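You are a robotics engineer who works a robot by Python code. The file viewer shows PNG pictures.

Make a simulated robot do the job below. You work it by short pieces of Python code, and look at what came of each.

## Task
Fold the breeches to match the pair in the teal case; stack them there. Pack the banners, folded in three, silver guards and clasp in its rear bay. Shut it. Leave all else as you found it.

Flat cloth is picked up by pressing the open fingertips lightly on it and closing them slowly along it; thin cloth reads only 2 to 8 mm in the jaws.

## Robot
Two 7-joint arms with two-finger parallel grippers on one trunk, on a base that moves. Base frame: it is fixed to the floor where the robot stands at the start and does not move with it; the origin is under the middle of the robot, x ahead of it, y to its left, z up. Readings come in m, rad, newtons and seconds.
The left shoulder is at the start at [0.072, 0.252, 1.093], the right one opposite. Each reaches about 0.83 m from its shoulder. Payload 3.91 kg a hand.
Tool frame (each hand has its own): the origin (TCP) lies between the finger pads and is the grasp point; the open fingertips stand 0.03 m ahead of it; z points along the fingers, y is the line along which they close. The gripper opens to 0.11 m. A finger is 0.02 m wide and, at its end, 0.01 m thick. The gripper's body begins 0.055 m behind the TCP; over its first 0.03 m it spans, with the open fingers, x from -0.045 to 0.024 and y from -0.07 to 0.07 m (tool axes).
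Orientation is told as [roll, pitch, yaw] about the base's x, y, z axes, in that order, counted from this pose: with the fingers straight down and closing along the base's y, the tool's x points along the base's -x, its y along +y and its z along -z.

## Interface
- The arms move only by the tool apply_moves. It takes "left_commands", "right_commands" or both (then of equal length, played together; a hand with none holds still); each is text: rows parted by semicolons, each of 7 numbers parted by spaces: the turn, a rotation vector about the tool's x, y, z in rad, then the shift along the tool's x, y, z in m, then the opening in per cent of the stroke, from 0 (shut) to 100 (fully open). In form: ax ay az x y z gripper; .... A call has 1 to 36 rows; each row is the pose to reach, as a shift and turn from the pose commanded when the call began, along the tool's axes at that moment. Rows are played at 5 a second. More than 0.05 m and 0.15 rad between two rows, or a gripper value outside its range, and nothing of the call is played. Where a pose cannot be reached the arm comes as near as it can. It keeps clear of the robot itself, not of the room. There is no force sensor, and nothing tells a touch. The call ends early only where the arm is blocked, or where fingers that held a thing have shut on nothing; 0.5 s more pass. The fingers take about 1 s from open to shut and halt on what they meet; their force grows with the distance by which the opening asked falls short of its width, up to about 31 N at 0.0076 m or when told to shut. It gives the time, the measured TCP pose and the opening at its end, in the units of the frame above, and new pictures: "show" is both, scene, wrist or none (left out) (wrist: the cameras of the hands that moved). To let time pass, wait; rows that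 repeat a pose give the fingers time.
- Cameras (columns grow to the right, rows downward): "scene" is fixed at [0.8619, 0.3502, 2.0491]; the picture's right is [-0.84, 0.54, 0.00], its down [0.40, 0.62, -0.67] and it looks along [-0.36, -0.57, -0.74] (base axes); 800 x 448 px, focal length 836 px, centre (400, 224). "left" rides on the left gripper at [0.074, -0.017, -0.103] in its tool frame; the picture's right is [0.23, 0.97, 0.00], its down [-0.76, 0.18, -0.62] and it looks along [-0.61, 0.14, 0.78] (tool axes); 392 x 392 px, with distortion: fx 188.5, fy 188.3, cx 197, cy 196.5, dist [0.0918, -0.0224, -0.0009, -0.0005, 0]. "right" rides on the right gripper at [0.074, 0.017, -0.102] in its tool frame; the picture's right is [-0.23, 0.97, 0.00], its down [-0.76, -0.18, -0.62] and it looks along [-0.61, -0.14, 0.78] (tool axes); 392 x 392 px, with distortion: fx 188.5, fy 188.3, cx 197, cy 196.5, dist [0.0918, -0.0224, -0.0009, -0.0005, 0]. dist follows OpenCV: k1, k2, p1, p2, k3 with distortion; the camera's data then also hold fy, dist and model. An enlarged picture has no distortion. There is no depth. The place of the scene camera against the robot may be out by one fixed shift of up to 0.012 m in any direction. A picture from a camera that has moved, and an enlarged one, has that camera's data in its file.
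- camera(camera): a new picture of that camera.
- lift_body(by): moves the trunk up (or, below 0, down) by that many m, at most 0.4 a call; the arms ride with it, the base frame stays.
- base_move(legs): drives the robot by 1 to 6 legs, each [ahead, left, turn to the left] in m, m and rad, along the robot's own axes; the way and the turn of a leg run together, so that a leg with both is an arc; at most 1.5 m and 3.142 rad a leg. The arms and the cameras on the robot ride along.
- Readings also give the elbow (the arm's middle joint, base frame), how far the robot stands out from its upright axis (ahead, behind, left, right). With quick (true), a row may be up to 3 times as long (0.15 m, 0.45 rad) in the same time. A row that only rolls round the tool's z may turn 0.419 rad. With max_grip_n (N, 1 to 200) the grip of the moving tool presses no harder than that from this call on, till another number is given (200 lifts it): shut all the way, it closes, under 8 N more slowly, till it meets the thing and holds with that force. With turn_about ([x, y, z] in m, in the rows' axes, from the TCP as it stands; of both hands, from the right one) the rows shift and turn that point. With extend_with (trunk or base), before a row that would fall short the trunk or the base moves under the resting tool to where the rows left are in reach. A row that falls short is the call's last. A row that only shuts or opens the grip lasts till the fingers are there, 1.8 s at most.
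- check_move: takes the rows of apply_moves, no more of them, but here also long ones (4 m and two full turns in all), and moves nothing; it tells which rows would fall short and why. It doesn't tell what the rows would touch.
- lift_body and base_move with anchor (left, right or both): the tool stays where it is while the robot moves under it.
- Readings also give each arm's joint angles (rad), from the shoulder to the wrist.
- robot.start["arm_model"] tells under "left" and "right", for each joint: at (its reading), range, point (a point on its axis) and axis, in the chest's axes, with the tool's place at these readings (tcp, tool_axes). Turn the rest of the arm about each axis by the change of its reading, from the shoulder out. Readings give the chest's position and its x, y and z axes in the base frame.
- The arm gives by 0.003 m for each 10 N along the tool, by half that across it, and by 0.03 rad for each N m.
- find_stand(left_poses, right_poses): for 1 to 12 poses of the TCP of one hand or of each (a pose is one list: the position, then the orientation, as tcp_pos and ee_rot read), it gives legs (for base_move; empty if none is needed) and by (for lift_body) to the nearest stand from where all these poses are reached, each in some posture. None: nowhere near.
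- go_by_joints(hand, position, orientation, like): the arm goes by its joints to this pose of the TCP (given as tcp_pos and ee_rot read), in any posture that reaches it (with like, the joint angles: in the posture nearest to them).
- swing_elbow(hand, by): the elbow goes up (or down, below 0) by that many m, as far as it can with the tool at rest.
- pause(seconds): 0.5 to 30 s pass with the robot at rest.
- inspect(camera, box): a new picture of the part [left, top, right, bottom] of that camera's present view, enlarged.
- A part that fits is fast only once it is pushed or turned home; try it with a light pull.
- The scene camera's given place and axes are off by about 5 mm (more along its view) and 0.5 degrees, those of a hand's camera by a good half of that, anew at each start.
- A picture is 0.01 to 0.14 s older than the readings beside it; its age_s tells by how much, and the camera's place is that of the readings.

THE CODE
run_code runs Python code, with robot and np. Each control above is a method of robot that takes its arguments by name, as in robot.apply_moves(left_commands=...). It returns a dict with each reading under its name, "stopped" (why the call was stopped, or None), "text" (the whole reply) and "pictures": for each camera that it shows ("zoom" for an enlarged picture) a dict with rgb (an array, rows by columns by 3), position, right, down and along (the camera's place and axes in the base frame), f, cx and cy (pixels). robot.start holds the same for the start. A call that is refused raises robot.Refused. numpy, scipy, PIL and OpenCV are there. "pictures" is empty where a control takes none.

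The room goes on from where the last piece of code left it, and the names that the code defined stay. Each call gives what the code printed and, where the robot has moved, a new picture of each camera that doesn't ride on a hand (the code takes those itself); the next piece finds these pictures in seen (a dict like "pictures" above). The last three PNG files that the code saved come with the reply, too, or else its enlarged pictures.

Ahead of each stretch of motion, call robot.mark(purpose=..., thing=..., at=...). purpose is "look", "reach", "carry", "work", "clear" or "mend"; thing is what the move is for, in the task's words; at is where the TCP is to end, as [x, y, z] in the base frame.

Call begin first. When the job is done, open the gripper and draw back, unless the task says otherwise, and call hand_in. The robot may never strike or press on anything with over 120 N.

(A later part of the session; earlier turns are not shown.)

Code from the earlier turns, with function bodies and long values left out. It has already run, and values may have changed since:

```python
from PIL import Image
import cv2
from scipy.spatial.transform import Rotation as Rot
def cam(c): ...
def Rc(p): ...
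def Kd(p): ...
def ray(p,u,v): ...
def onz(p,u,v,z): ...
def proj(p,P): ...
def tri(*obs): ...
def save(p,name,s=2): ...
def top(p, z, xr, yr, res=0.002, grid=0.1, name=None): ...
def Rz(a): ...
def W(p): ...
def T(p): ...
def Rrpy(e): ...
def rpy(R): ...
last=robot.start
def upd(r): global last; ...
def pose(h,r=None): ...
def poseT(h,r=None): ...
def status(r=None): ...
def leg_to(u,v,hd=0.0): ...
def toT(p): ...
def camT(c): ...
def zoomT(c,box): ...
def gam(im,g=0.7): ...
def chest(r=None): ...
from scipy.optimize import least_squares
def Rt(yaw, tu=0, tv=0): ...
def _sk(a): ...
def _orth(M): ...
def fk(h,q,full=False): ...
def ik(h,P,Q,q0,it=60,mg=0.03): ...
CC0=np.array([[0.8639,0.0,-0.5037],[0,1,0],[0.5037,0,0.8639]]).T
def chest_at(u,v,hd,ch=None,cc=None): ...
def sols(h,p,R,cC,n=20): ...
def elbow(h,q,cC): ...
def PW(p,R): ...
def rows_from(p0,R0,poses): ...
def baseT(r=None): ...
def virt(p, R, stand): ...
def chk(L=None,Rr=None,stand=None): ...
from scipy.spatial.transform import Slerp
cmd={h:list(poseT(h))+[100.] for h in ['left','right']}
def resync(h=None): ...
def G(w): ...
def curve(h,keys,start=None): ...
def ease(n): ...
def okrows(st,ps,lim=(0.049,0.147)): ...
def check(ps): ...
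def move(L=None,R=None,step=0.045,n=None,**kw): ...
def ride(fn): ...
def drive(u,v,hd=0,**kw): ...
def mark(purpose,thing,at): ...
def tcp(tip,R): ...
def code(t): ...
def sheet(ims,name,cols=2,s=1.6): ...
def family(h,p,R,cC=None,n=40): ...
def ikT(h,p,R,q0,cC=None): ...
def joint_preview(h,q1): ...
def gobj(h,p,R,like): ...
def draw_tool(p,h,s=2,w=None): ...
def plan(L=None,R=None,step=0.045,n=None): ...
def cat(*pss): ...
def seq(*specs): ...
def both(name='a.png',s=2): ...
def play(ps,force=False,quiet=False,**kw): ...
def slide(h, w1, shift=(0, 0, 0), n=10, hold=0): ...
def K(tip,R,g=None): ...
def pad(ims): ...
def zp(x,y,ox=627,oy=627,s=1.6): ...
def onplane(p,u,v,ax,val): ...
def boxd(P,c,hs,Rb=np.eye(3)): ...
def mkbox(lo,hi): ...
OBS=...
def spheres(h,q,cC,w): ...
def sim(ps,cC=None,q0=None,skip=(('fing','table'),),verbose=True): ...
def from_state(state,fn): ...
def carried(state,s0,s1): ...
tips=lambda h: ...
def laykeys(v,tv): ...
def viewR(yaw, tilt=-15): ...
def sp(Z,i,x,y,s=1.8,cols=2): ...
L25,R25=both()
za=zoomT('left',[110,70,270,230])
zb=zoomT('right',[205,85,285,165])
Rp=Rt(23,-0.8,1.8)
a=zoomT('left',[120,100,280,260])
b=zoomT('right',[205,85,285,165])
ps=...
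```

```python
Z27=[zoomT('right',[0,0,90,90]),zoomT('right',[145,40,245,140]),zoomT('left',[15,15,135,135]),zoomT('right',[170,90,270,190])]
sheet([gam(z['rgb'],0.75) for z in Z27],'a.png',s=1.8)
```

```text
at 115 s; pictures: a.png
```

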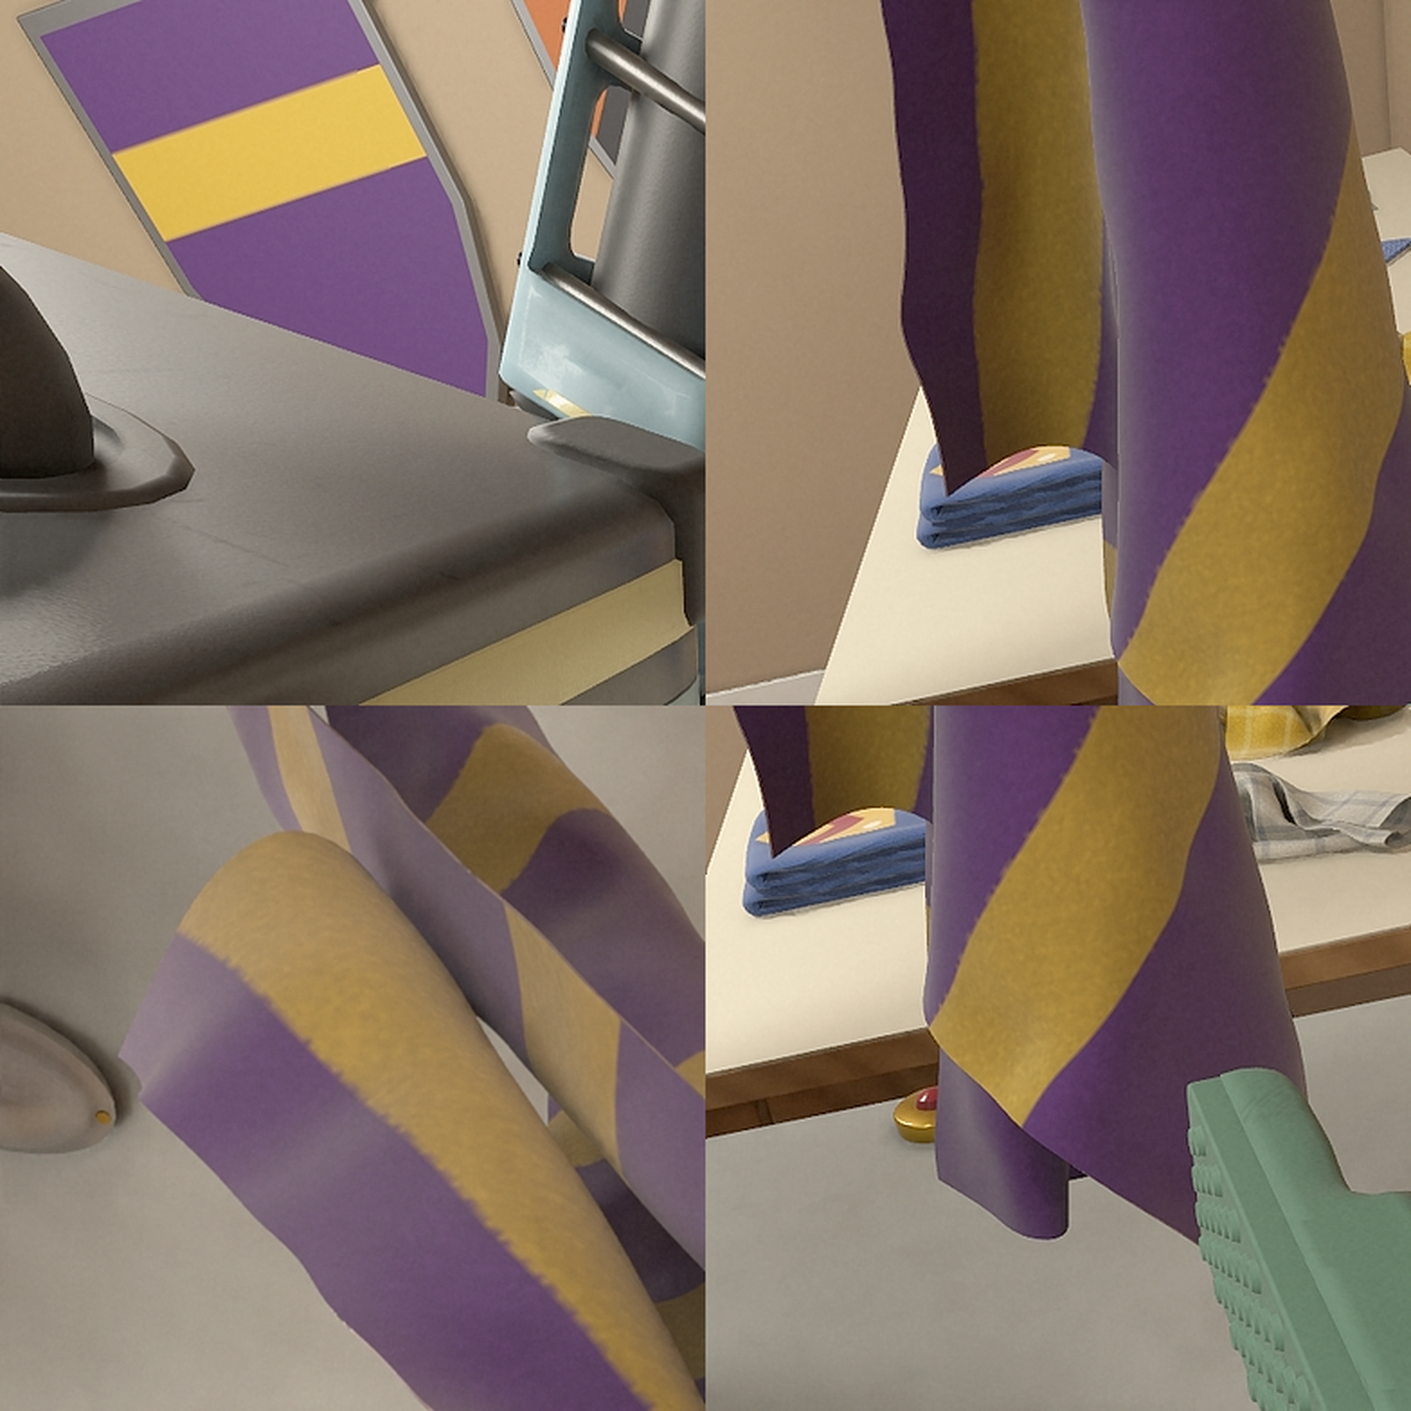

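```python
B,res=tri(sp(Z27,1,947,495),sp(Z27,2,119,1056));print('B',B,res)
S1,res=tri(sp(Z27,1,986,465),sp(Z27,2,178,934));print('stripe start',S1,res)
def epi(pa,pb_list):
    for pb in pb_list: print('   ',*tri(pa,pb))
print('kink');epi(sp(Z27,1,903,335),[sp(Z27,2,140,1098),sp(Z27,2,200,1157),sp(Z27,2,260,1215)])
print('upper edge');epi(sp(Z27,1,893,75),[sp(Z27,2,260,1215),sp(Z27,2,300,1262),sp(Z27,2,340,1318),sp(Z27,2,400,1380)])
print('stripe end');epi(sp(Z27,1,1086,452),[sp(Z27,2,300,831),sp(Z27,2,340,850),sp(Z27,2,250,850)])
print('left tip',cmd['left'][0]+0.03*cmd['left'][1][:,2])
```

```text
B [0.6556 1.2957 1.0684] [0.0017, 0.0017]
stripe start [0.6655 1.3193 1.0672] [0.0018, 0.0018]
kink
    [0.655  1.3029 1.1082] [0.0016, 0.0016]
    [0.6596 1.2951 1.1098] [0.0018, 0.0018]
    [0.6646 1.2869 1.1117] [0.0055, 0.0055]
upper edge
    [0.6667 1.3086 1.1612] [0.0041, 0.0041]
    [0.6697 1.3023 1.1617] [0.0019, 0.0019]
    [0.6729 1.2942 1.1623] [0.0005, 0.0005]
    [0.6779 1.2848 1.1634] [0.0045, 0.0045]
stripe end
    [0.69   1.3407 1.0572] [0.0058, 0.0058]
    [0.6933 1.3399 1.058 ] [0.0025, 0.0025]
    [0.6861 1.3352 1.0583] [0.0099, 0.0099]
left tip [0.73 1.33 1.28]
at 115 s; pictures: none, as the robot has not moved
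```

```python
resync()
Rg=Rz(np.radians(-14))@Rt(-90,0,90)
tipB=B+0.030*np.array([0.39,0.92,0])+np.array([-0.001,0,0.0145])
print(tipB)
ps=plan(R=[K(tipB-0.09*Rg[:,2],Rg,G(0.032)),K(tipB-0.035*Rg[:,2],Rg)],step=0.04)
sim(ps);print(check(ps)['text'])
mark('reach','purple banner',tcp(tipB,Rg))
play(ps)
def markpts(p,pts,s=2):
    im=gam(np.array(Image.fromarray(p['rgb']).resize((int(392*s),int(392*s)),Image.LANCZOS)),0.75)
    for uv in proj(p,pts)*s: cv2.circle(im,(int(uv[0]),int(uv[1])),5,(0,255,0),1)
    return im
za=zoomT('right',[140,90,270,220]);zb=zoomT('left',[0,30,130,160])
save(np.hstack([markpts(za,[B,S1,tipB]),markpts(zb,[B,S1,tipB])]),'a.png',1)
```

```text
[0.6663 1.3233 1.0829]
  right ikerr 0.000 close: [('fore-table', (0.225, 7)), ('upper-table', (0.226, 5)), ('wrist-table', (0.237, 7))] elb end [0.52 0.78 1.09] q end [ 2.03  0.99 -1.56  2.41 -0.11 -0.07 -1.52] lim [0.94 1.12 1.   0.06 2.75 0.92 1.45]
every row is in reach
right at [0.649  1.2611 1.0839] err mm [-1.5  0.9  1. ] rot err 0.005 w 0.032 q [ 2.02  0.99 -1.55  2.41 -0.1  -0.08 -1.52] elb [0.52 0.78 1.08]
rows 8 t 118.3 chest z 1.1087
at 119 s; pictures: scene, a.png
```

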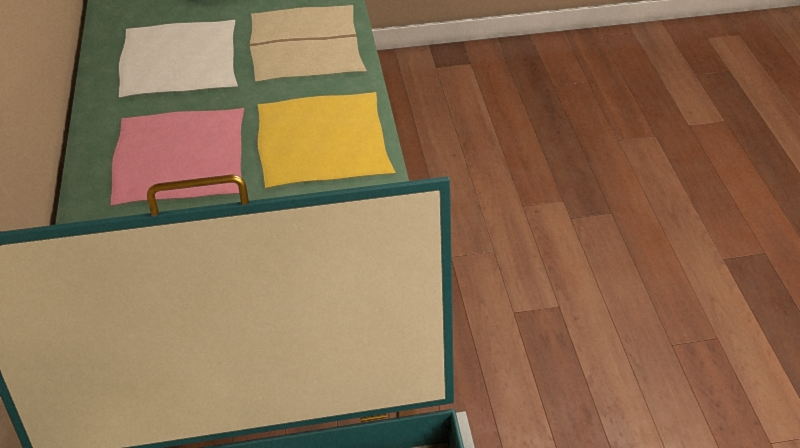

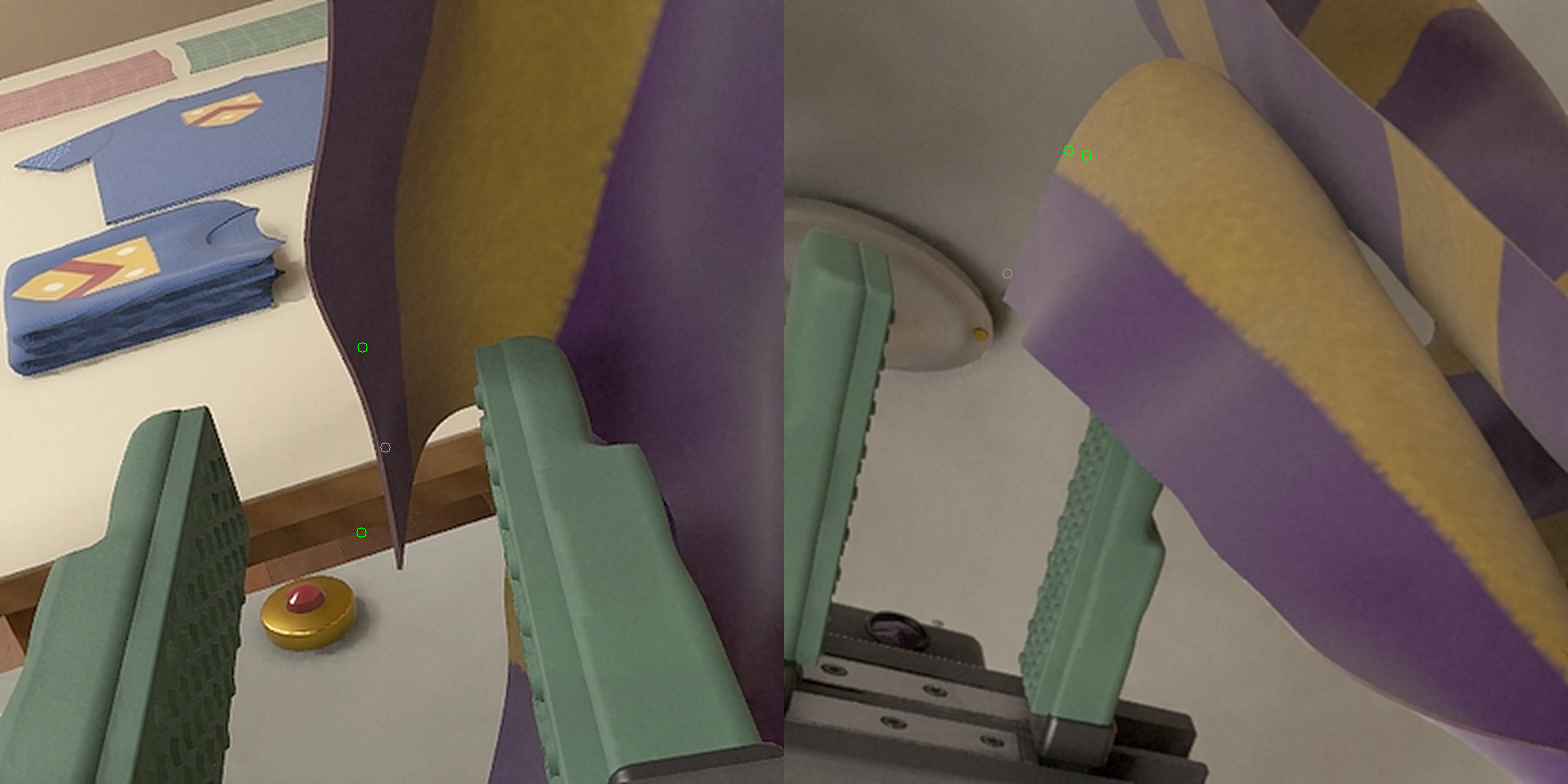

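```python
B2,res=tri((za,401/2,570/2),(zb,(1005-784)/2,300/2));print(B2,res,B2-B)
tipB2=tipB+(B2-B)
resync('right')
ps=seq(dict(R=[K(tipB2,Rg)],step=0.015));print(check(ps)['text'])
play(ps)
mark('work','purple banner',tcp(tipB2,Rg))
play({'right':slide('right',0,(0,0,0),4,2)})
za=zoomT('right',[140,90,270,220]);zb=zoomT('left',[0,30,130,160]);sheet([gam(za['rgb']),gam(zb['rgb'])],'a.png',s=2)
```

```text
[0.6571 1.2891 1.0644] [0.0018, 0.0018] [ 0.0015 -0.0066 -0.004 ]
every row is in reach
right at [0.6608 1.2871 1.0787] err mm [ 0.3 -0.5 -0.2] rot err 0.005 w 0.032 q [ 2.03  0.89 -1.57  2.35 -0.11 -0.12 -1.52] elb [0.55 0.8  1.08]
rows 2 t 119.6 chest z 1.1087
right at [0.661  1.2871 1.0792] err mm [ 0.5 -0.5  0.3] rot err 0.004 w 0.002 q [ 2.03  0.89 -1.58  2.35 -0.11 -0.12 -1.52] elb [0.55 0.8  1.08]
rows 6 t 121.5 chest z 1.1087
at 122 s; pictures: scene, a.png
```

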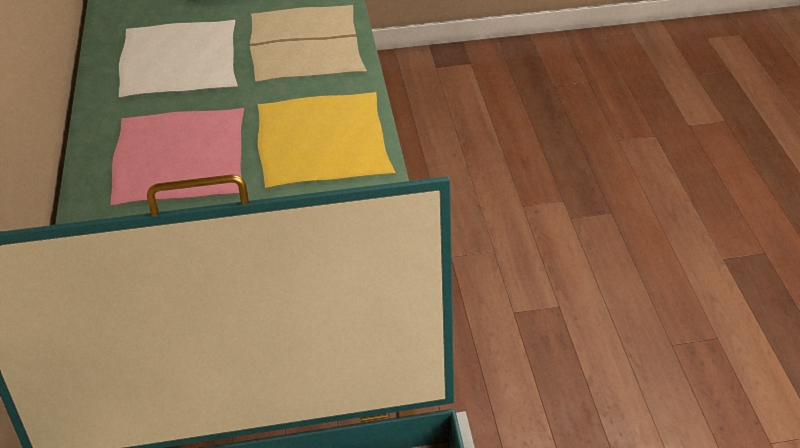

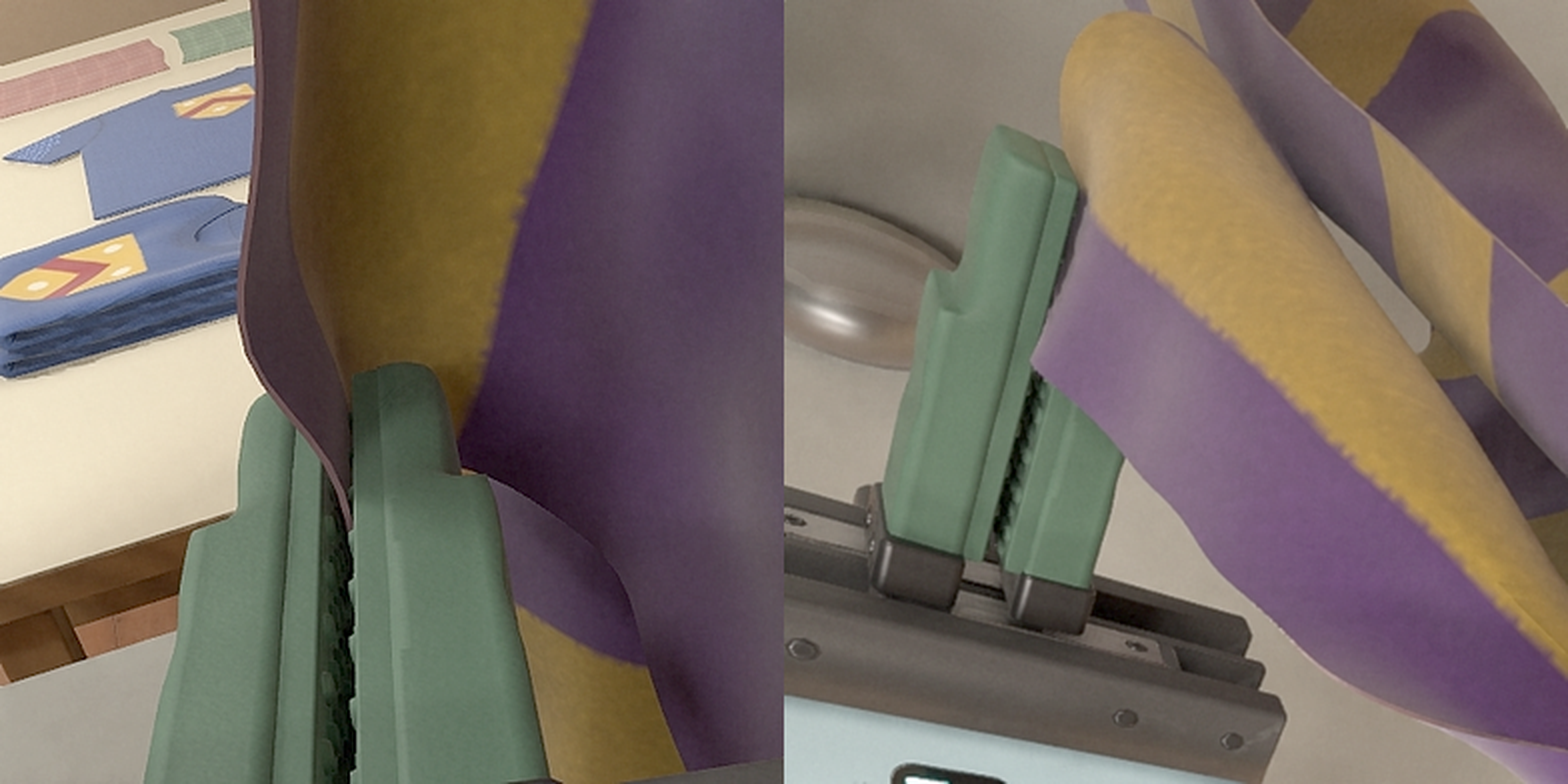

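```python
resync()
def slerp(R0,R1,t): return Slerp([0,1],Rot.from_matrix(np.array([R0,R1])))(t).as_matrix()
def tipof(h): return cmd[h][0]+0.03*cmd[h][1][:,2]
def spread(Ltip,RL,Rtip,RR,rad):
    l0,r0=tipof('left'),tipof('right');d0=r0-l0;d1=np.array(Rtip)-np.array(Ltip);Lk=[];Rk=[]
    for t in np.linspace(0,1,7)[1:]:
        l=l0+(np.array(Ltip)-l0)*t;d=d0/np.linalg.norm(d0)*(1-t)+d1/np.linalg.norm(d1)*t;d=d/np.linalg.norm(d)*(rad if t<1 else np.linalg.norm(d1))
        Lk.append(K(l,slerp(cmd['left'][1],RL,t)));Rk.append(K(l+d,slerp(cmd['right'][1],RR,t)))
    return plan(L=Lk,R=Rk,step=0.04)
ps=spread([0.73,1.33,1.26],Rt(-90,35,0),[0.725,1.127,1.272],Rt(-90,35,-8),0.195)
sim(ps);print(check(ps)['text'])
mark('work','purple banner',[0.708,1.13,1.296])
play(ps)
L28,R28=both()
```

```text
left ikerr 0.000 close: [('upper-table', (0.26, 14)), ('body-wall', (0.411, 0)), ('fing-wall', (0.415, 1))] elb end [0.56 1.61 1.33] q end [ 2.86  0.3  -1.41  1.6   1.72 -1.78 -0.24] lim [0.08 0.67 1.15 0.92 1.12 0.21 2.77]
  right ikerr 0.000 close: [('fore-table', (0.237, 0)), ('body-table', (0.244, 0)), ('wrist-table', (0.245, 0))] elb end [0.51 0.89 1.32] q end [ 2.94  0.56 -1.49  1.72 -1.39  1.85 -0.45] lim [0.03 0.97 0.38 0.14 1.47 0.16 1.48]
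every row is in reach
left at [0.7126 1.3299 1.2846] err mm [-0.2 -0.1  0. ] rot err 0.005 w 0.002 q [ 2.86  0.3  -1.42  1.6   1.73 -1.77 -0.23] elb [0.56 1.62 1.33]
right at [0.7079 1.1306 1.2963] err mm [ 0.1 -0.3 -0. ] rot err 0.004 w 0.002 q [ 2.91  0.56 -1.46  1.72 -1.41  1.87 -0.45] elb [0.52 0.89 1.32]
rows 15 t 127.0 chest z 1.1087
at 127 s; pictures: scene, a.png
```

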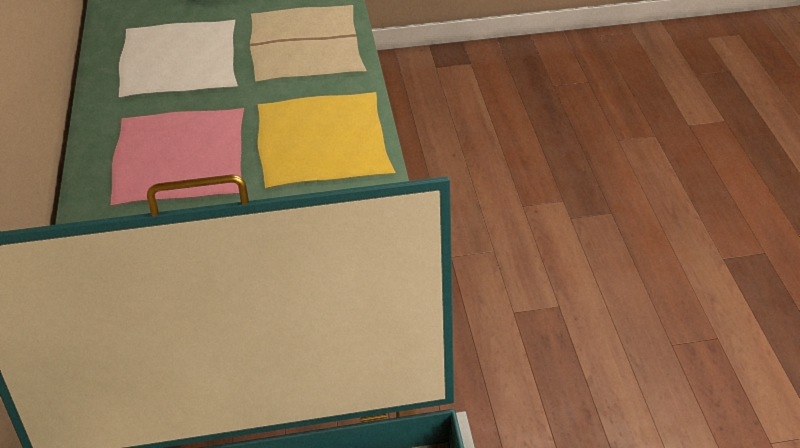

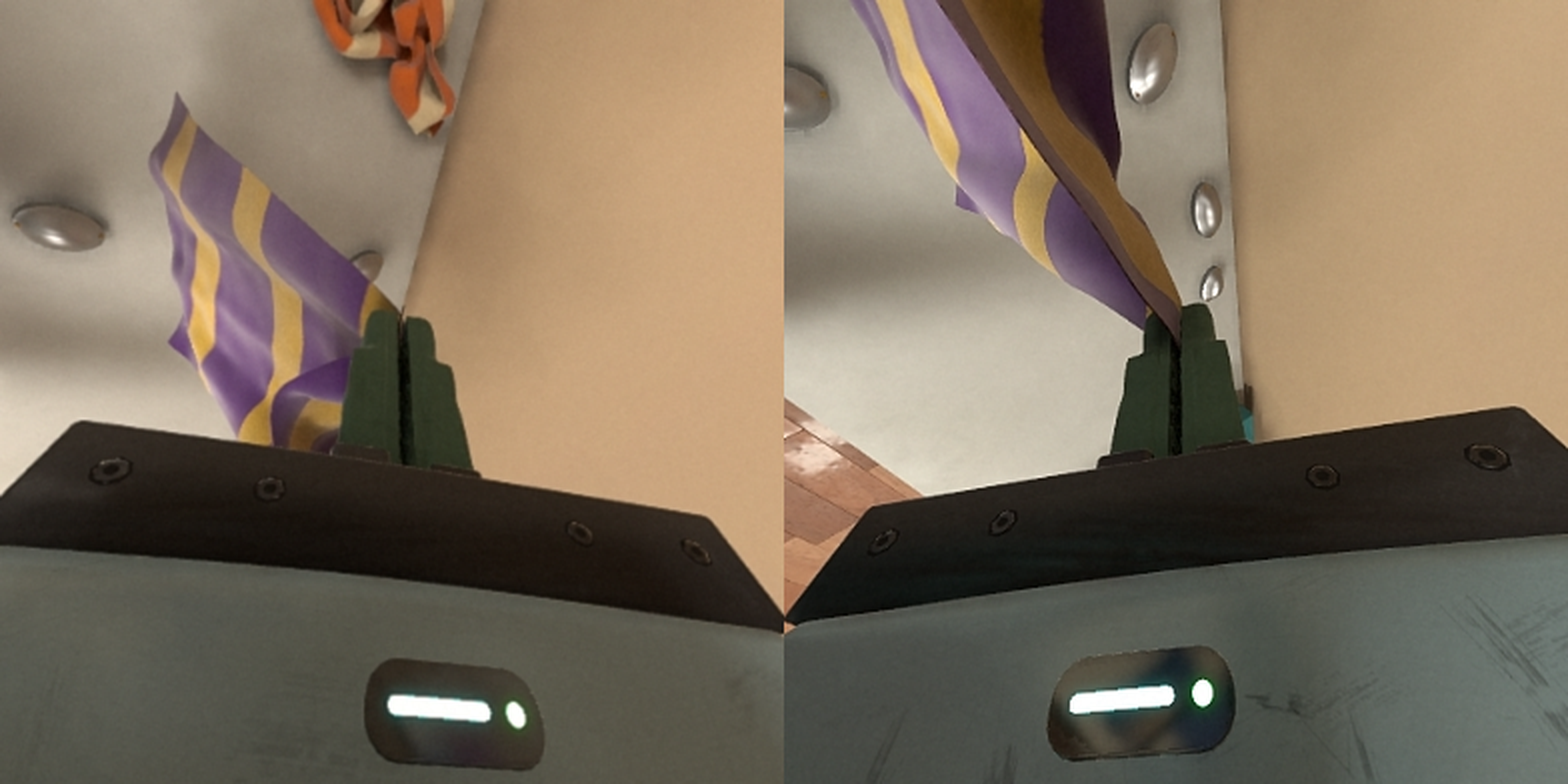

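```python
Z28=[zoomT('left',[55,35,145,125]),zoomT('left',[70,130,180,240]),zoomT('right',[65,45,165,145]),zoomT('right',[20,0,170,150])]
sheet([gam(z['rgb'],0.75) for z in Z28],'a.png',s=1.8)
L28=camT('left');R28=camT('right')
print('BR',tri((L28,168/2,342/2),(R28,(955-784)/2,207/2)))
for nm,px in [('BL',(178,92)),('s3 low',(188,107)),('s3 up',(198,124)),('s2 low',(247,166)),('s2 up',(272,190)),('s1 low',(371,281))]:
    print(nm,onplane(L28,px[0]/2,px[1]/2,1,1.345),onplane(L28,px[0]/2,px[1]/2,0,0.73))
```

```text
BR (array([0.7039, 1.1102, 0.9195]), [0.0047, 0.0047])
BL [0.7461 1.345  0.8821] [0.73   1.3538 0.9537]
s3 low [0.7374 1.345  0.9474] [0.73   1.3494 0.9781]
s3 up [0.7284 1.345  1.0067] [0.73   1.344  1.0006]
s2 low [0.729 1.345 1.1  ] [0.73   1.3443 1.0971]
s2 up [0.7273 1.345  1.141 ] [0.73   1.3432 1.1344]
s1 low [0.7247 1.345  1.2448] [0.73   1.3414 1.2377]
at 128 s; pictures: a.png
```

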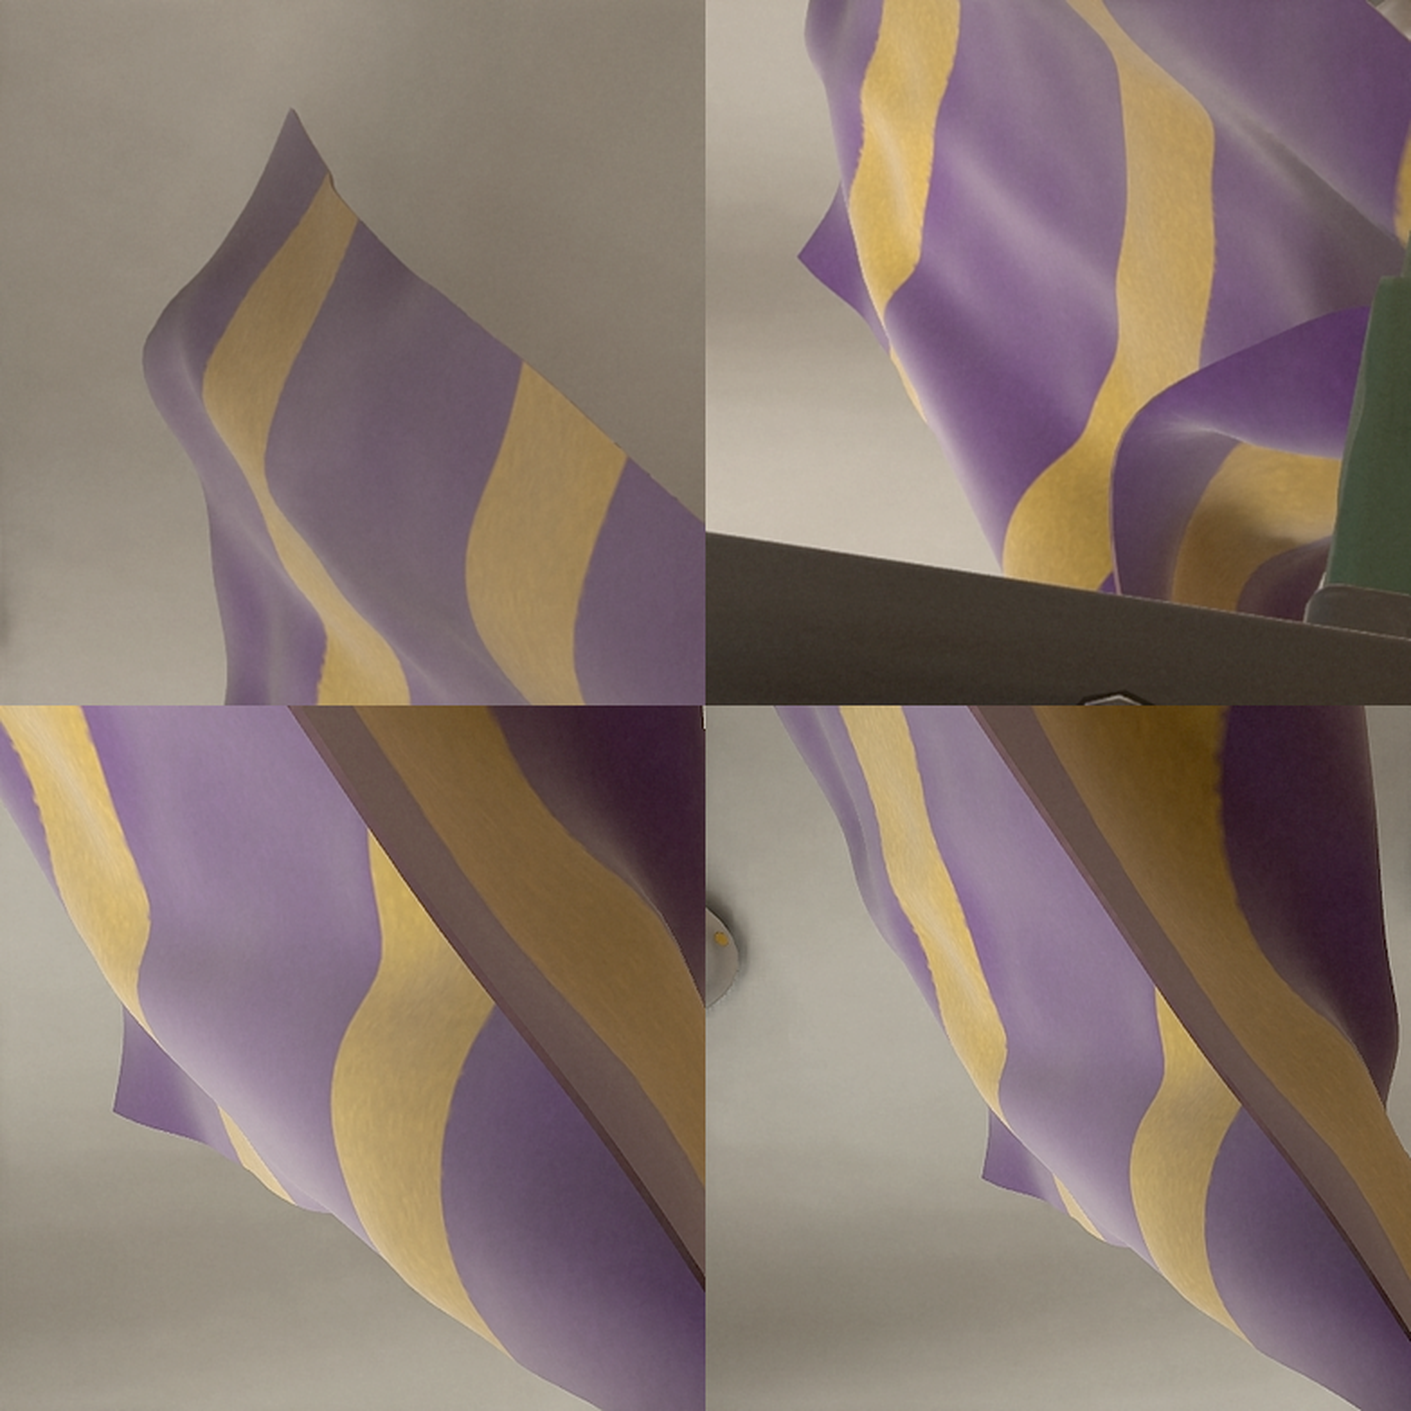

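```python
BR,res=tri(sp(Z28,1,798,257),sp(Z28,2,113,1111));print('BR',BR,res)
print('s3 low R',tri(sp(Z28,1,890,355),sp(Z28,2,238,1158)))
for nm,px in [('BL',(291,107)),('s3 low',(329,174)),('s3 up',(359,219)),('s2 low',(523,360)),('s2 up',(628,457))]:
    print(nm,onplane(*sp(Z28,0,*px),1,1.345),onplane(*sp(Z28,0,*px),0,0.73))
print(tipof('left'),tipof('right'))
```

```text
BR [0.7002 1.1147 0.9209] [0.0014, 0.0014]
s3 low R (array([0.7161, 1.1085, 0.9798]), [0.0012, 0.0012])
BL [0.747  1.345  0.8916] [0.73   1.3542 0.9651]
s3 low [0.7349 1.345  0.9702] [0.73   1.348  0.9899]
s3 up [0.7294 1.345  1.0108] [0.73   1.3446 1.0087]
s2 low [0.7286 1.345  1.0985] [0.73   1.3441 1.0945]
s2 up [0.727  1.345  1.1432] [0.73   1.343  1.1359]
[0.73 1.33 1.26] [0.725 1.127 1.272]
at 128 s; pictures: none, as the robot has not moved
```

```python
def zpair(u,z,lean,off=(0,0,0.02),vL=0.37,sep=0.213,tvL=8,tvR=-3):
    return K([u,vL,z],Rt(-90,lean,tvL)),K(np.array([u,vL-sep,z])+np.array(off),Rt(-90,lean,tvR))
def plan2(pairs,**kw): return plan(L=[p[0] for p in pairs],R=[p[1] for p in pairs],**kw)
def zplan():
    return seq(dict(L=[zpair(0.95,1.26,45)[0],zpair(1.0,1.17,45)[0]],R=[zpair(0.95,1.26,45)[1],zpair(1.0,1.17,45)[1]]),
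      *[dict(L=[p[0]],R=[p[1]]) for p in [zpair(0.86,1.025,35),zpair(0.98,0.893,35),zpair(0.905,0.835,30,off=(-0.018,0,0.005))]])
for st in [(0.27,0.48,-18),(0.28,0.52,-20),(0.28,0.50,-14),(0.29,0.55,-24),(0.27,0.45,-10)]:
    s=carried({h:tuple(cmd[h]) for h in cmd},baseT(),st)
    ps=from_state(s,zplan)
    print(st,s['left'][0],s['right'][0],len(ps['left']));sim(ps,chest_at(*st))
    sub=lambda h:[virt(p,R,st)+(g,) for p,R,g in ps[h]][:36]
    print('  ',chk(L=sub('left'),Rr=sub('right'))['text'])
```

```text
(0.27, 0.48, -18) [0.7165 0.3692 1.2846] [0.6517 0.1809 1.2963] 25
  left ikerr 0.000 close: [('cam-leftw', (0.022, 24)), ('body-div', (0.025, 24)), ('fing-div', (0.035, 24))] elb end [0.74 0.63 1.12] q end [ 2.2   0.2  -1.93  1.42  1.18 -1.39  0.06] lim [0.1  0.41 0.64 0.75 1.17 0.23 2.4 ]
  right ikerr 0.126 close: [('upper-lid', (0.049, 1)), ('fore-lid', (0.049, 1)), ('body-div', (0.056, 24))] elb end [0.59 0.21 1.06] q end [ 2.01 -0.19 -1.57  0.06 -1.61  1.13 -1.63] lim [0.07 0.2  1.   0.03 1.22 0.16 1.36]
   right hand would fall short: row 9 (row 9: the arm is stretched; short by 0.01 m and 0.0 rad; another posture of the arm reaches the last pose; with extend_with the robot looks for a place from which the rows are in reach)
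(0.28, 0.52, -20) [0.7224 0.3937 1.2846] [0.651  0.2078 1.2963] 25
  left ikerr 0.000 close: [('cam-leftw', (0.022, 24)), ('body-div', (0.025, 24)), ('fing-div', (0.035, 24))] elb end [0.75 0.63 1.11] q end [ 2.19  0.13 -1.93  1.35  1.21 -1.41  0.08] lim [0.1  0.33 0.63 0.63 1.17 0.23 2.4 ]
  right ikerr 0.122 close: [('body-div', (0.052, 24)), ('body-rightw', (0.059, 24)), ('body-lid', (0.066, 24))] elb end [0.59 0.22 1.06] q end [ 2.01 -0.14 -1.54  0.06 -1.58  1.12 -1.73] lim [0.07 0.24 1.02 0.03 1.23 0.16 1.27]
   right hand would fall short: row 8, 9 (row 8: the arm is stretched; short by 0.006 m and 0.0 rad; another posture of the arm reaches the last pose; with extend_with the robot looks for a place from which the rows are in reach)
(0.28, 0.5, -14) [0.7331 0.4207 1.2846] [0.6816 0.2283 1.2963] 25
  left ikerr 0.000 close: [('cam-leftw', (0.022, 24)), ('body-div', (0.025, 24)), ('fing-div', (0.035, 24))] elb end [0.73 0.63 1.11] q end [ 2.19  0.03 -1.93  1.28  1.22 -1.37  0.02] lim [0.1  0.18 0.64 0.45 1.17 0.24 2.29]
  right ikerr 0.000 close: [('upper-lid', (-0.041, 24)), ('fore-lid', (-0.041, 24)), ('fing-div', (0.028, 24))] elb end [0.52 0.   1.09] q end [ 2.1   0.63 -1.76  1.56 -1.99  1.03 -0.73] lim [0.07 0.64 0.81 0.67 0.87 0.15 1.68]
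   every row is in reach
(0.29, 0.55, -24) [0.7225 0.3932 1.2846] [0.6383 0.2127 1.2963] 26
  left ikerr 0.000 close: [('cam-leftw', (0.022, 25)), ('body-div', (0.025, 25)), ('fing-div', (0.035, 25))] elb end [0.77 0.63 1.12] q end [ 2.2   0.15 -1.93  1.36  1.22 -1.44  0.14] lim [0.1  0.35 0.63 0.67 1.16 0.23 2.46]
  right ikerr 0.110 close: [('body-div', (0.043, 25)), ('body-rightw', (0.056, 25)), ('body-lid', (0.063, 25))] elb end [0.58 0.23 1.06] q end [ 2.01 -0.16 -1.56  0.06 -1.53  1.1  -1.79] lim [0.07 0.22 1.   0.03 1.25 0.16 1.21]
   right hand would fall short: row 8, 9, 10, 11, 12 (row 8: the arm is stretched; short by 0.003 m and 0.0 rad; another posture of the arm reaches the last pose; with extend_with the robot looks for a place from which the rows are in reach)
(0.27, 0.45, -10) [0.7276 0.4025 1.2846] [0.6896 0.207  1.2963] 24
  left ikerr 0.000 close: [('cam-leftw', (0.022, 23)), ('body-div', (0.025, 23)), ('fing-div', (0.035, 23))] elb end [0.71 0.62 1.11] q end [ 2.19  0.07 -1.92  1.33  1.19 -1.34 -0.03] lim [0.1  0.26 0.64 0.57 1.17 0.24 2.28]
  right ikerr 0.000 close: [('upper-lid', (-0.069, 23)), ('fore-lid', (-0.069, 23)), ('fing-div', (0.028, 23))] elb end [ 0.55 -0.03  1.09] q end [ 2.12  0.63 -1.78  1.62 -2.04  1.08 -0.59] lim [0.07 0.68 0.78 0.76 0.83 0.15 1.82]
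   every row is in reach
at 128 s; pictures: scene
```

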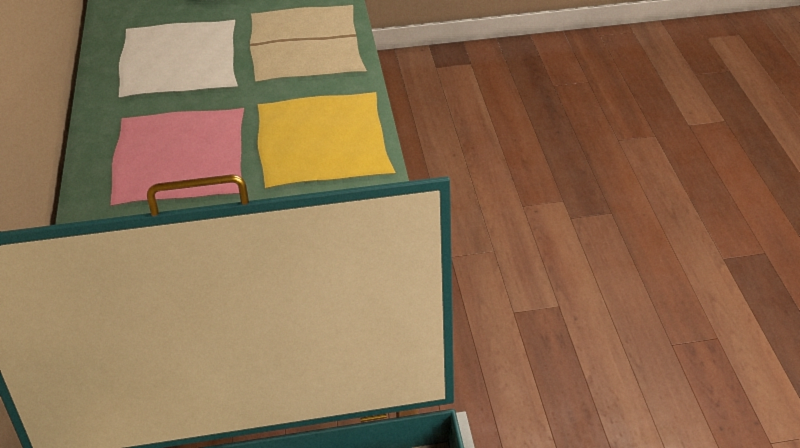

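```python
def symfit(p,a,b,st):
    Z=Rz(np.radians(st[2]));o=np.array([st[0],st[1],0])
    f=lambda x:np.r_[proj(p,o+Z@[x[0],-x[2],x[1]])[0]-a,proj(p,o+Z@[x[0],x[2],x[1]])[0]-b]
    s=least_squares(f,[0.15,1.0,0.1]);return s.x,np.abs(s.fun).max(),CC0.T@(np.array([s.x[0],0,s.x[1]])-[0.0549,0,1.109])
print('strip',symfit(R25,np.array([805-784,167])/2,np.array([888-784,70])/2,baseT()))
print('panel top',symfit(R25,np.array([830-784,295])/2,np.array([922-784,148])/2,baseT()))
print('panel bottom',symfit(R25,np.array([905-784,430])/2,np.array([948-784,338])/2,baseT()))
_ik0=ik
def ik(h,P,Q,q0,it=60,mg=0.03):
    q0=np.array(q0,float);q0[3]=max(q0[3],0.45);return _ik0(h,P,Q,q0,it,mg)
def zplan(tvR=-6):
    return seq(*[dict(L=[p[0] for p in pp],R=[p[1] for p in pp]) for pp in [[zpair(0.95,1.26,50,tvR=tvR),zpair(1.0,1.17,53,tvR=tvR)],[zpair(0.86,1.025,20,tvR=tvR)],[zpair(0.98,0.893,36,tvR=tvR)],[zpair(0.905,0.835,22,off=(-0.018,0,0.005),tvR=tvR)]]])
for st in [(0.31,0.58,-20),(0.30,0.56,-20),(0.30,0.6,-22),(0.31,0.62,-25),(0.29,0.56,-16),(0.32,0.64,-22)]:
    s=carried({h:tuple(cmd[h]) for h in cmd},baseT(),st)
    ps=from_state(s,zplan)
    print(st,len(ps['left']));sim(ps,chest_at(*st),skip=(('fing','div'),('body','div')))
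    sub=lambda h:[virt(p,R,st)+(g,) for p,R,g in ps[h]][:36]
    print('  ',chk(L=sub('left'),Rr=sub('right'))['text'])
```

```text
strip (array([0.1716, 1.0965, 0.0892]), np.float64(0.2548421203811415), array([0.1071, 0.    , 0.048 ]))
panel top (array([0.1262, 1.0219, 0.128 ]), np.float64(1.058307015242974), array([ 0.1054,  0.    , -0.0393]))
panel bottom (array([-0.0472,  0.7638,  0.0958]), np.float64(2.0716550818994364), array([ 0.0857,  0.    , -0.3497]))
(0.31, 0.58, -20) 25
  left ikerr 0.000 close: [('cam-leftw', (0.033, 24)), ('fing-table', (0.033, 24)), ('body-leftw', (0.04, 22))] elb end [0.76 0.63 1.1 ] q end [ 2.16 -0.06 -1.87  1.08  1.37 -1.44 -0.04] lim [0.1  0.16 0.64 0.54 1.17 0.24 2.47]
  right ikerr 0.000 close: [('upper-lid', (0.029, 24)), ('fore-lid', (0.029, 24)), ('fing-table', (0.038, 24))] elb end [0.52 0.07 1.09] q end [ 2.1   0.56 -1.72  1.37 -1.83  1.13 -1.03] lim [0.07 0.73 0.84 0.79 1.   0.16 1.62]
   left hand would fall short: row 8 (row 8: the arm would meet the robot's body; short by 0.004 m and 0.0 rad; another posture of the arm reaches the last pose; with extend_with the robot looks for a place from which the rows are in reach)
(0.3, 0.56, -20) 25
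  left ikerr 0.000 close: [('cam-leftw', (0.033, 24)), ('fing-table', (0.033, 24)), ('body-leftw', (0.04, 22))] elb end [0.76 0.63 1.11] q end [ 2.16  0.01 -1.87  1.14  1.35 -1.44 -0.04] lim [0.1  0.25 0.64 0.67 1.17 0.24 2.5 ]
  right ikerr 0.000 close: [('upper-lid', (0.022, 24)), ('fore-lid', (0.022, 24)), ('fing-table', (0.038, 24))] elb end [0.52 0.07 1.09] q end [ 2.1   0.51 -1.73  1.34 -1.83  1.14 -1.  ] lim [0.07 0.68 0.84 0.75 1.   0.16 1.64]
   every row is in reach
(0.3, 0.6, -22) 26
  left ikerr 0.001 close: [('cam-leftw', (0.033, 25)), ('fing-table', (0.033, 25)), ('body-leftw', (0.04, 23))] elb end [0.75 0.63 1.09] q end [ 2.13 -0.07 -1.84  0.98  1.34 -1.46 -0.09] lim [0.1  0.03 0.67 0.24 1.17 0.24 2.32]
  right ikerr 0.000 close: [('fing-table', (0.038, 25)), ('upper-lid', (0.056, 25)), ('fore-lid', (0.056, 25))] elb end [0.51 0.1  1.08] q end [ 2.08  0.49 -1.7   1.23 -1.79  1.12 -1.15] lim [0.07 0.6  0.87 0.53 1.06 0.16 1.45]
   left hand would fall short: row 8, 9, 10 (row 8: the arm would meet the robot's body; short by 0.022 m and 0.052 rad; another posture of the arm reaches the last pose; with extend_with the robot looks for a place from which the rows are in reach)
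(0.31, 0.62, -25) 26
  left ikerr 0.000 close: [('cam-leftw', (0.033, 25)), ('fing-table', (0.033, 25)), ('body-leftw', (0.04, 23))] elb end [0.76 0.64 1.1 ] q end [ 2.14 -0.05 -1.86  1.01  1.37 -1.46 -0.04] lim [0.1  0.08 0.64 0.31 1.17 0.23 2.39]
  right ikerr 0.000 close: [('fing-table', (0.038, 25)), ('wrist-div', (0.069, 25)), ('upper-lid', (0.075, 25))] elb end [0.5  0.12 1.08] q end [ 2.07  0.44 -1.68  1.16 -1.78  1.11 -1.22] lim [0.07 0.49 0.89 0.33 1.08 0.16 1.31]
   left hand would fall short: row 8, 9 (row 8: the arm would meet the robot's body; short by 0.017 m and 0.052 rad; another posture of the arm reaches the last pose; with extend_with the robot looks for a place from which the rows are in reach)
(0.29, 0.56, -16) 25
  left ikerr 0.001 close: [('cam-leftw', (0.033, 24)), ('fing-table', (0.033, 24)), ('body-leftw', (0.04, 22))] elb end [0.73 0.63 1.09] q end [ 2.1  -0.11 -1.78  0.96  1.28 -1.46 -0.17] lim [0.1  0.03 0.73 0.28 1.17 0.24 2.3 ]
  right ikerr 0.000 close: [('upper-lid', (0.016, 24)), ('fore-lid', (0.016, 24)), ('fing-table', (0.038, 24))] elb end [0.52 0.06 1.09] q end [ 2.1   0.6  -1.73  1.39 -1.84  1.14 -0.98] lim [0.07 0.77 0.83 0.82 0.98 0.16 1.67]
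   left hand would fall short: row 7, 8, 9, 10, 11 (row 7: the arm would meet the robot's body; short by 0.022 m and 0.07 rad; another posture of the arm reaches the last pose; with extend_with the robot looks for a place from which the rows are in reach)
(0.32, 0.64, -22) 26
  left ikerr 0.020 close: [('cam-leftw', (0.033, 25)), ('fing-table', (0.033, 25)), ('body-leftw', (0.04, 23))] elb end [0.74 0.64 1.06] q end [ 1.98 -0.21 -1.55  0.79  1.06 -1.59 -0.17] lim [0.1  0.03 0.86 0.34 1.17 0.11 2.4 ]
  right ikerr 0.000 close: [('fing-table', (0.038, 25)), ('wrist-div', (0.069, 25)), ('upper-lid', (0.073, 25))] elb end [0.5  0.12 1.08] q end [ 2.07  0.59 -1.69  1.26 -1.78  1.11 -1.21] lim [0.07 0.7  0.88 0.6  1.07 0.16 1.42]
   left hand would fall short: row 6, 7, 8, 9, 10, 11, 12, 13, 14, 15, 16, 17, 18 (row 6: the arm would meet the robot's body; short by 0.015 m and 0.035 rad; another posture of the arm reaches the last pose; with extend_with the robot looks for a place from which the rows are in reach)
at 128 s; pictures: scene
```

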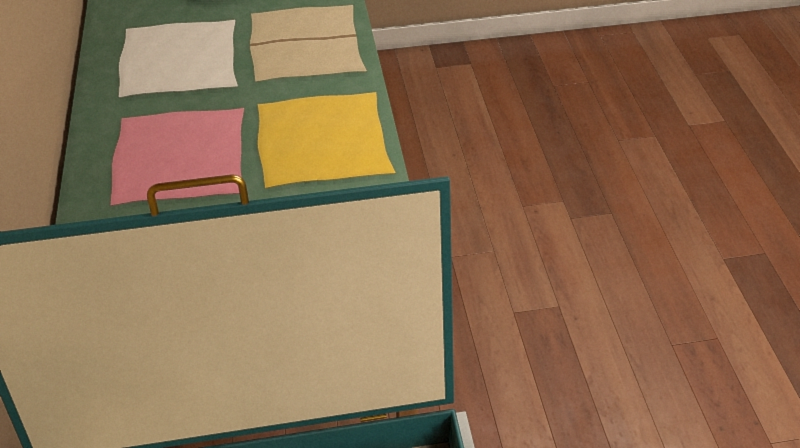

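```python
def clear(ps,cC,pairs=(('upper','lid'),('fore','lid'),('upper','leftw'),('fore','leftw'),('fore','front'),('upper','front')),q0=None):
    m=9;we=0
    for h in ps:
        q=np.array((q0 or {}).get(h,last[h+'_joint angles']))
        for p,R,g in ps[h]:
            q,e=ikT(h,p,R,q,cC);we=max(we,e);s,_=spheres(h,q,cC,0)
            for k,o in pairs: m=min(m,boxd(s[k][0],*OBS[o]).min()-s[k][1])
    return round(m,3),round(we,3)
for st in [(u,v,hd) for u in (0.31,0.33) for v in (0.58,0.61,0.64) for hd in (-25,-29,-33)]:
    s=carried({h:tuple(cmd[h]) for h in cmd},baseT(),st)
    ps=from_state(s,zplan)
    sub=lambda h:[virt(p,R,st)+(g,) for p,R,g in ps[h]][:36]
    print(st,clear(ps,chest_at(*st)),chk(L=sub('left'),Rr=sub('right'))['text'][:110])
```

```text
(0.31, 0.58, -25) (np.float64(0.046), np.float64(0.0)) every row is in reach
(0.31, 0.58, -29) (np.float64(0.062), np.float64(0.003)) right hand would fall short: row 9 (row 9: the arm is stretched; short by 0.008 m and 0.017 rad; another postu
(0.31, 0.58, -33) (np.float64(0.083), np.float64(0.043)) right hand would fall short: row 9, 10, 11, 12, 13, 14 (row 9: the arm is stretched; short by 0.015 m and 0.05
(0.31, 0.61, -25) (np.float64(0.067), np.float64(0.0)) every row is in reach
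(0.31, 0.61, -29) (np.float64(0.084), np.float64(0.009)) right hand would fall short: row 9, 10, 11 (row 9: the arm is stretched; short by 0.02 m and 0.035 rad; anothe
(0.31, 0.61, -33) (np.float64(0.088), np.float64(0.042)) right hand would fall short: row 9, 10, 11, 12, 13, 14, 23 (row 9: the arm is stretched; short by 0.024 m and 
(0.31, 0.64, -25) (np.float64(0.077), np.float64(0.012)) left hand would fall short: row 7, 8, 9, 10, 11, 12, 13, 14 (row 7: the arm would meet the robot's body; short
(0.31, 0.64, -29) (np.float64(0.087), np.float64(0.044)) left hand would fall short: row 9 (row 9: the arm would meet the robot's body; short by 0.01 m and 0.017 rad; 
(0.31, 0.64, -33) (np.float64(0.087), np.float64(0.037)) right hand would fall short: row 8, 9, 10, 11, 12, 13, 14, 15, 22, 23, 24 (row 8: the arm is stretched; short 
(0.33, 0.58, -25) (np.float64(0.033), np.float64(0.0)) every row is in reach
(0.33, 0.58, -29) (np.float64(0.047), np.float64(0.0)) every row is in reach
(0.33, 0.58, -33) (np.float64(0.063), np.float64(0.002)) right hand would fall short: row 9, 10 (row 9: the arm is stretched; short by 0.008 m and 0.017 rad; another p
(0.33, 0.61, -25) (np.float64(0.054), np.float64(0.0)) every row is in reach
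(0.33, 0.61, -29) (np.float64(0.068), np.float64(0.0)) every row is in reach
(0.33, 0.61, -33) (np.float64(0.086), np.float64(0.009)) right hand would fall short: row 9, 10, 11 (row 9: the arm is stretched; short by 0.019 m and 0.035 rad; anoth
(0.33, 0.64, -25) (np.float64(0.077), np.float64(0.005)) left hand would fall short: row 7, 8, 9, 10, 11, 12 (row 7: the arm would meet the robot's body; short by 0.01
(0.33, 0.64, -29) (np.float64(0.087), np.float64(0.003)) right hand would fall short: row 9 (row 9: the arm is stretched; short by 0.006 m and 0.017 rad; another postu
(0.33, 0.64, -33) (np.float64(0.088), np.float64(0.042)) right hand would fall short: row 9, 10, 11, 12, 13 (row 9: the arm is stretched; short by 0.014 m and 0.035 ra
at 128 s; pictures: scene
```

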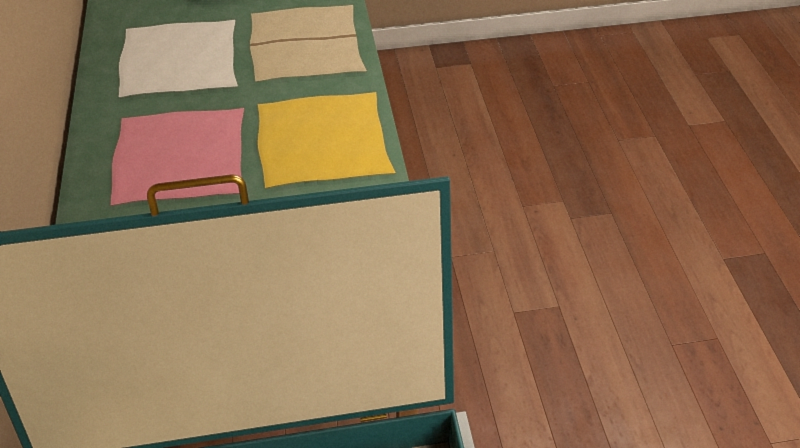

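```python
STB=(0.322,0.603,-26.5)
mark('carry','purple banner',[0.66,0.25,1.296])
drive(*STB);resync()
L29,R29=both()
```

```text
left T [0.7532 0.4311 1.2845] rpy [  35.1   -0.2 -115.4] w 0.002 q [ 2.86  0.3  -1.42  1.6   1.73 -1.77 -0.24] elb [0.737 0.755 1.329]
right T [0.664  0.2527 1.2958] rpy [  35.3   -7.3 -117.3] w 0.002 q [ 2.91  0.57 -1.46  1.73 -1.41  1.87 -0.44] elb [0.39  0.113 1.317]
t 135.0 base T [0.3228 0.5968] hd -25.76 chest [0.3712 0.5728 1.1085] trunk [-0.363, 0.151] out [0.48, 0.3, 0.39, 0.47]
at 136 s; pictures: scene, a.png
```

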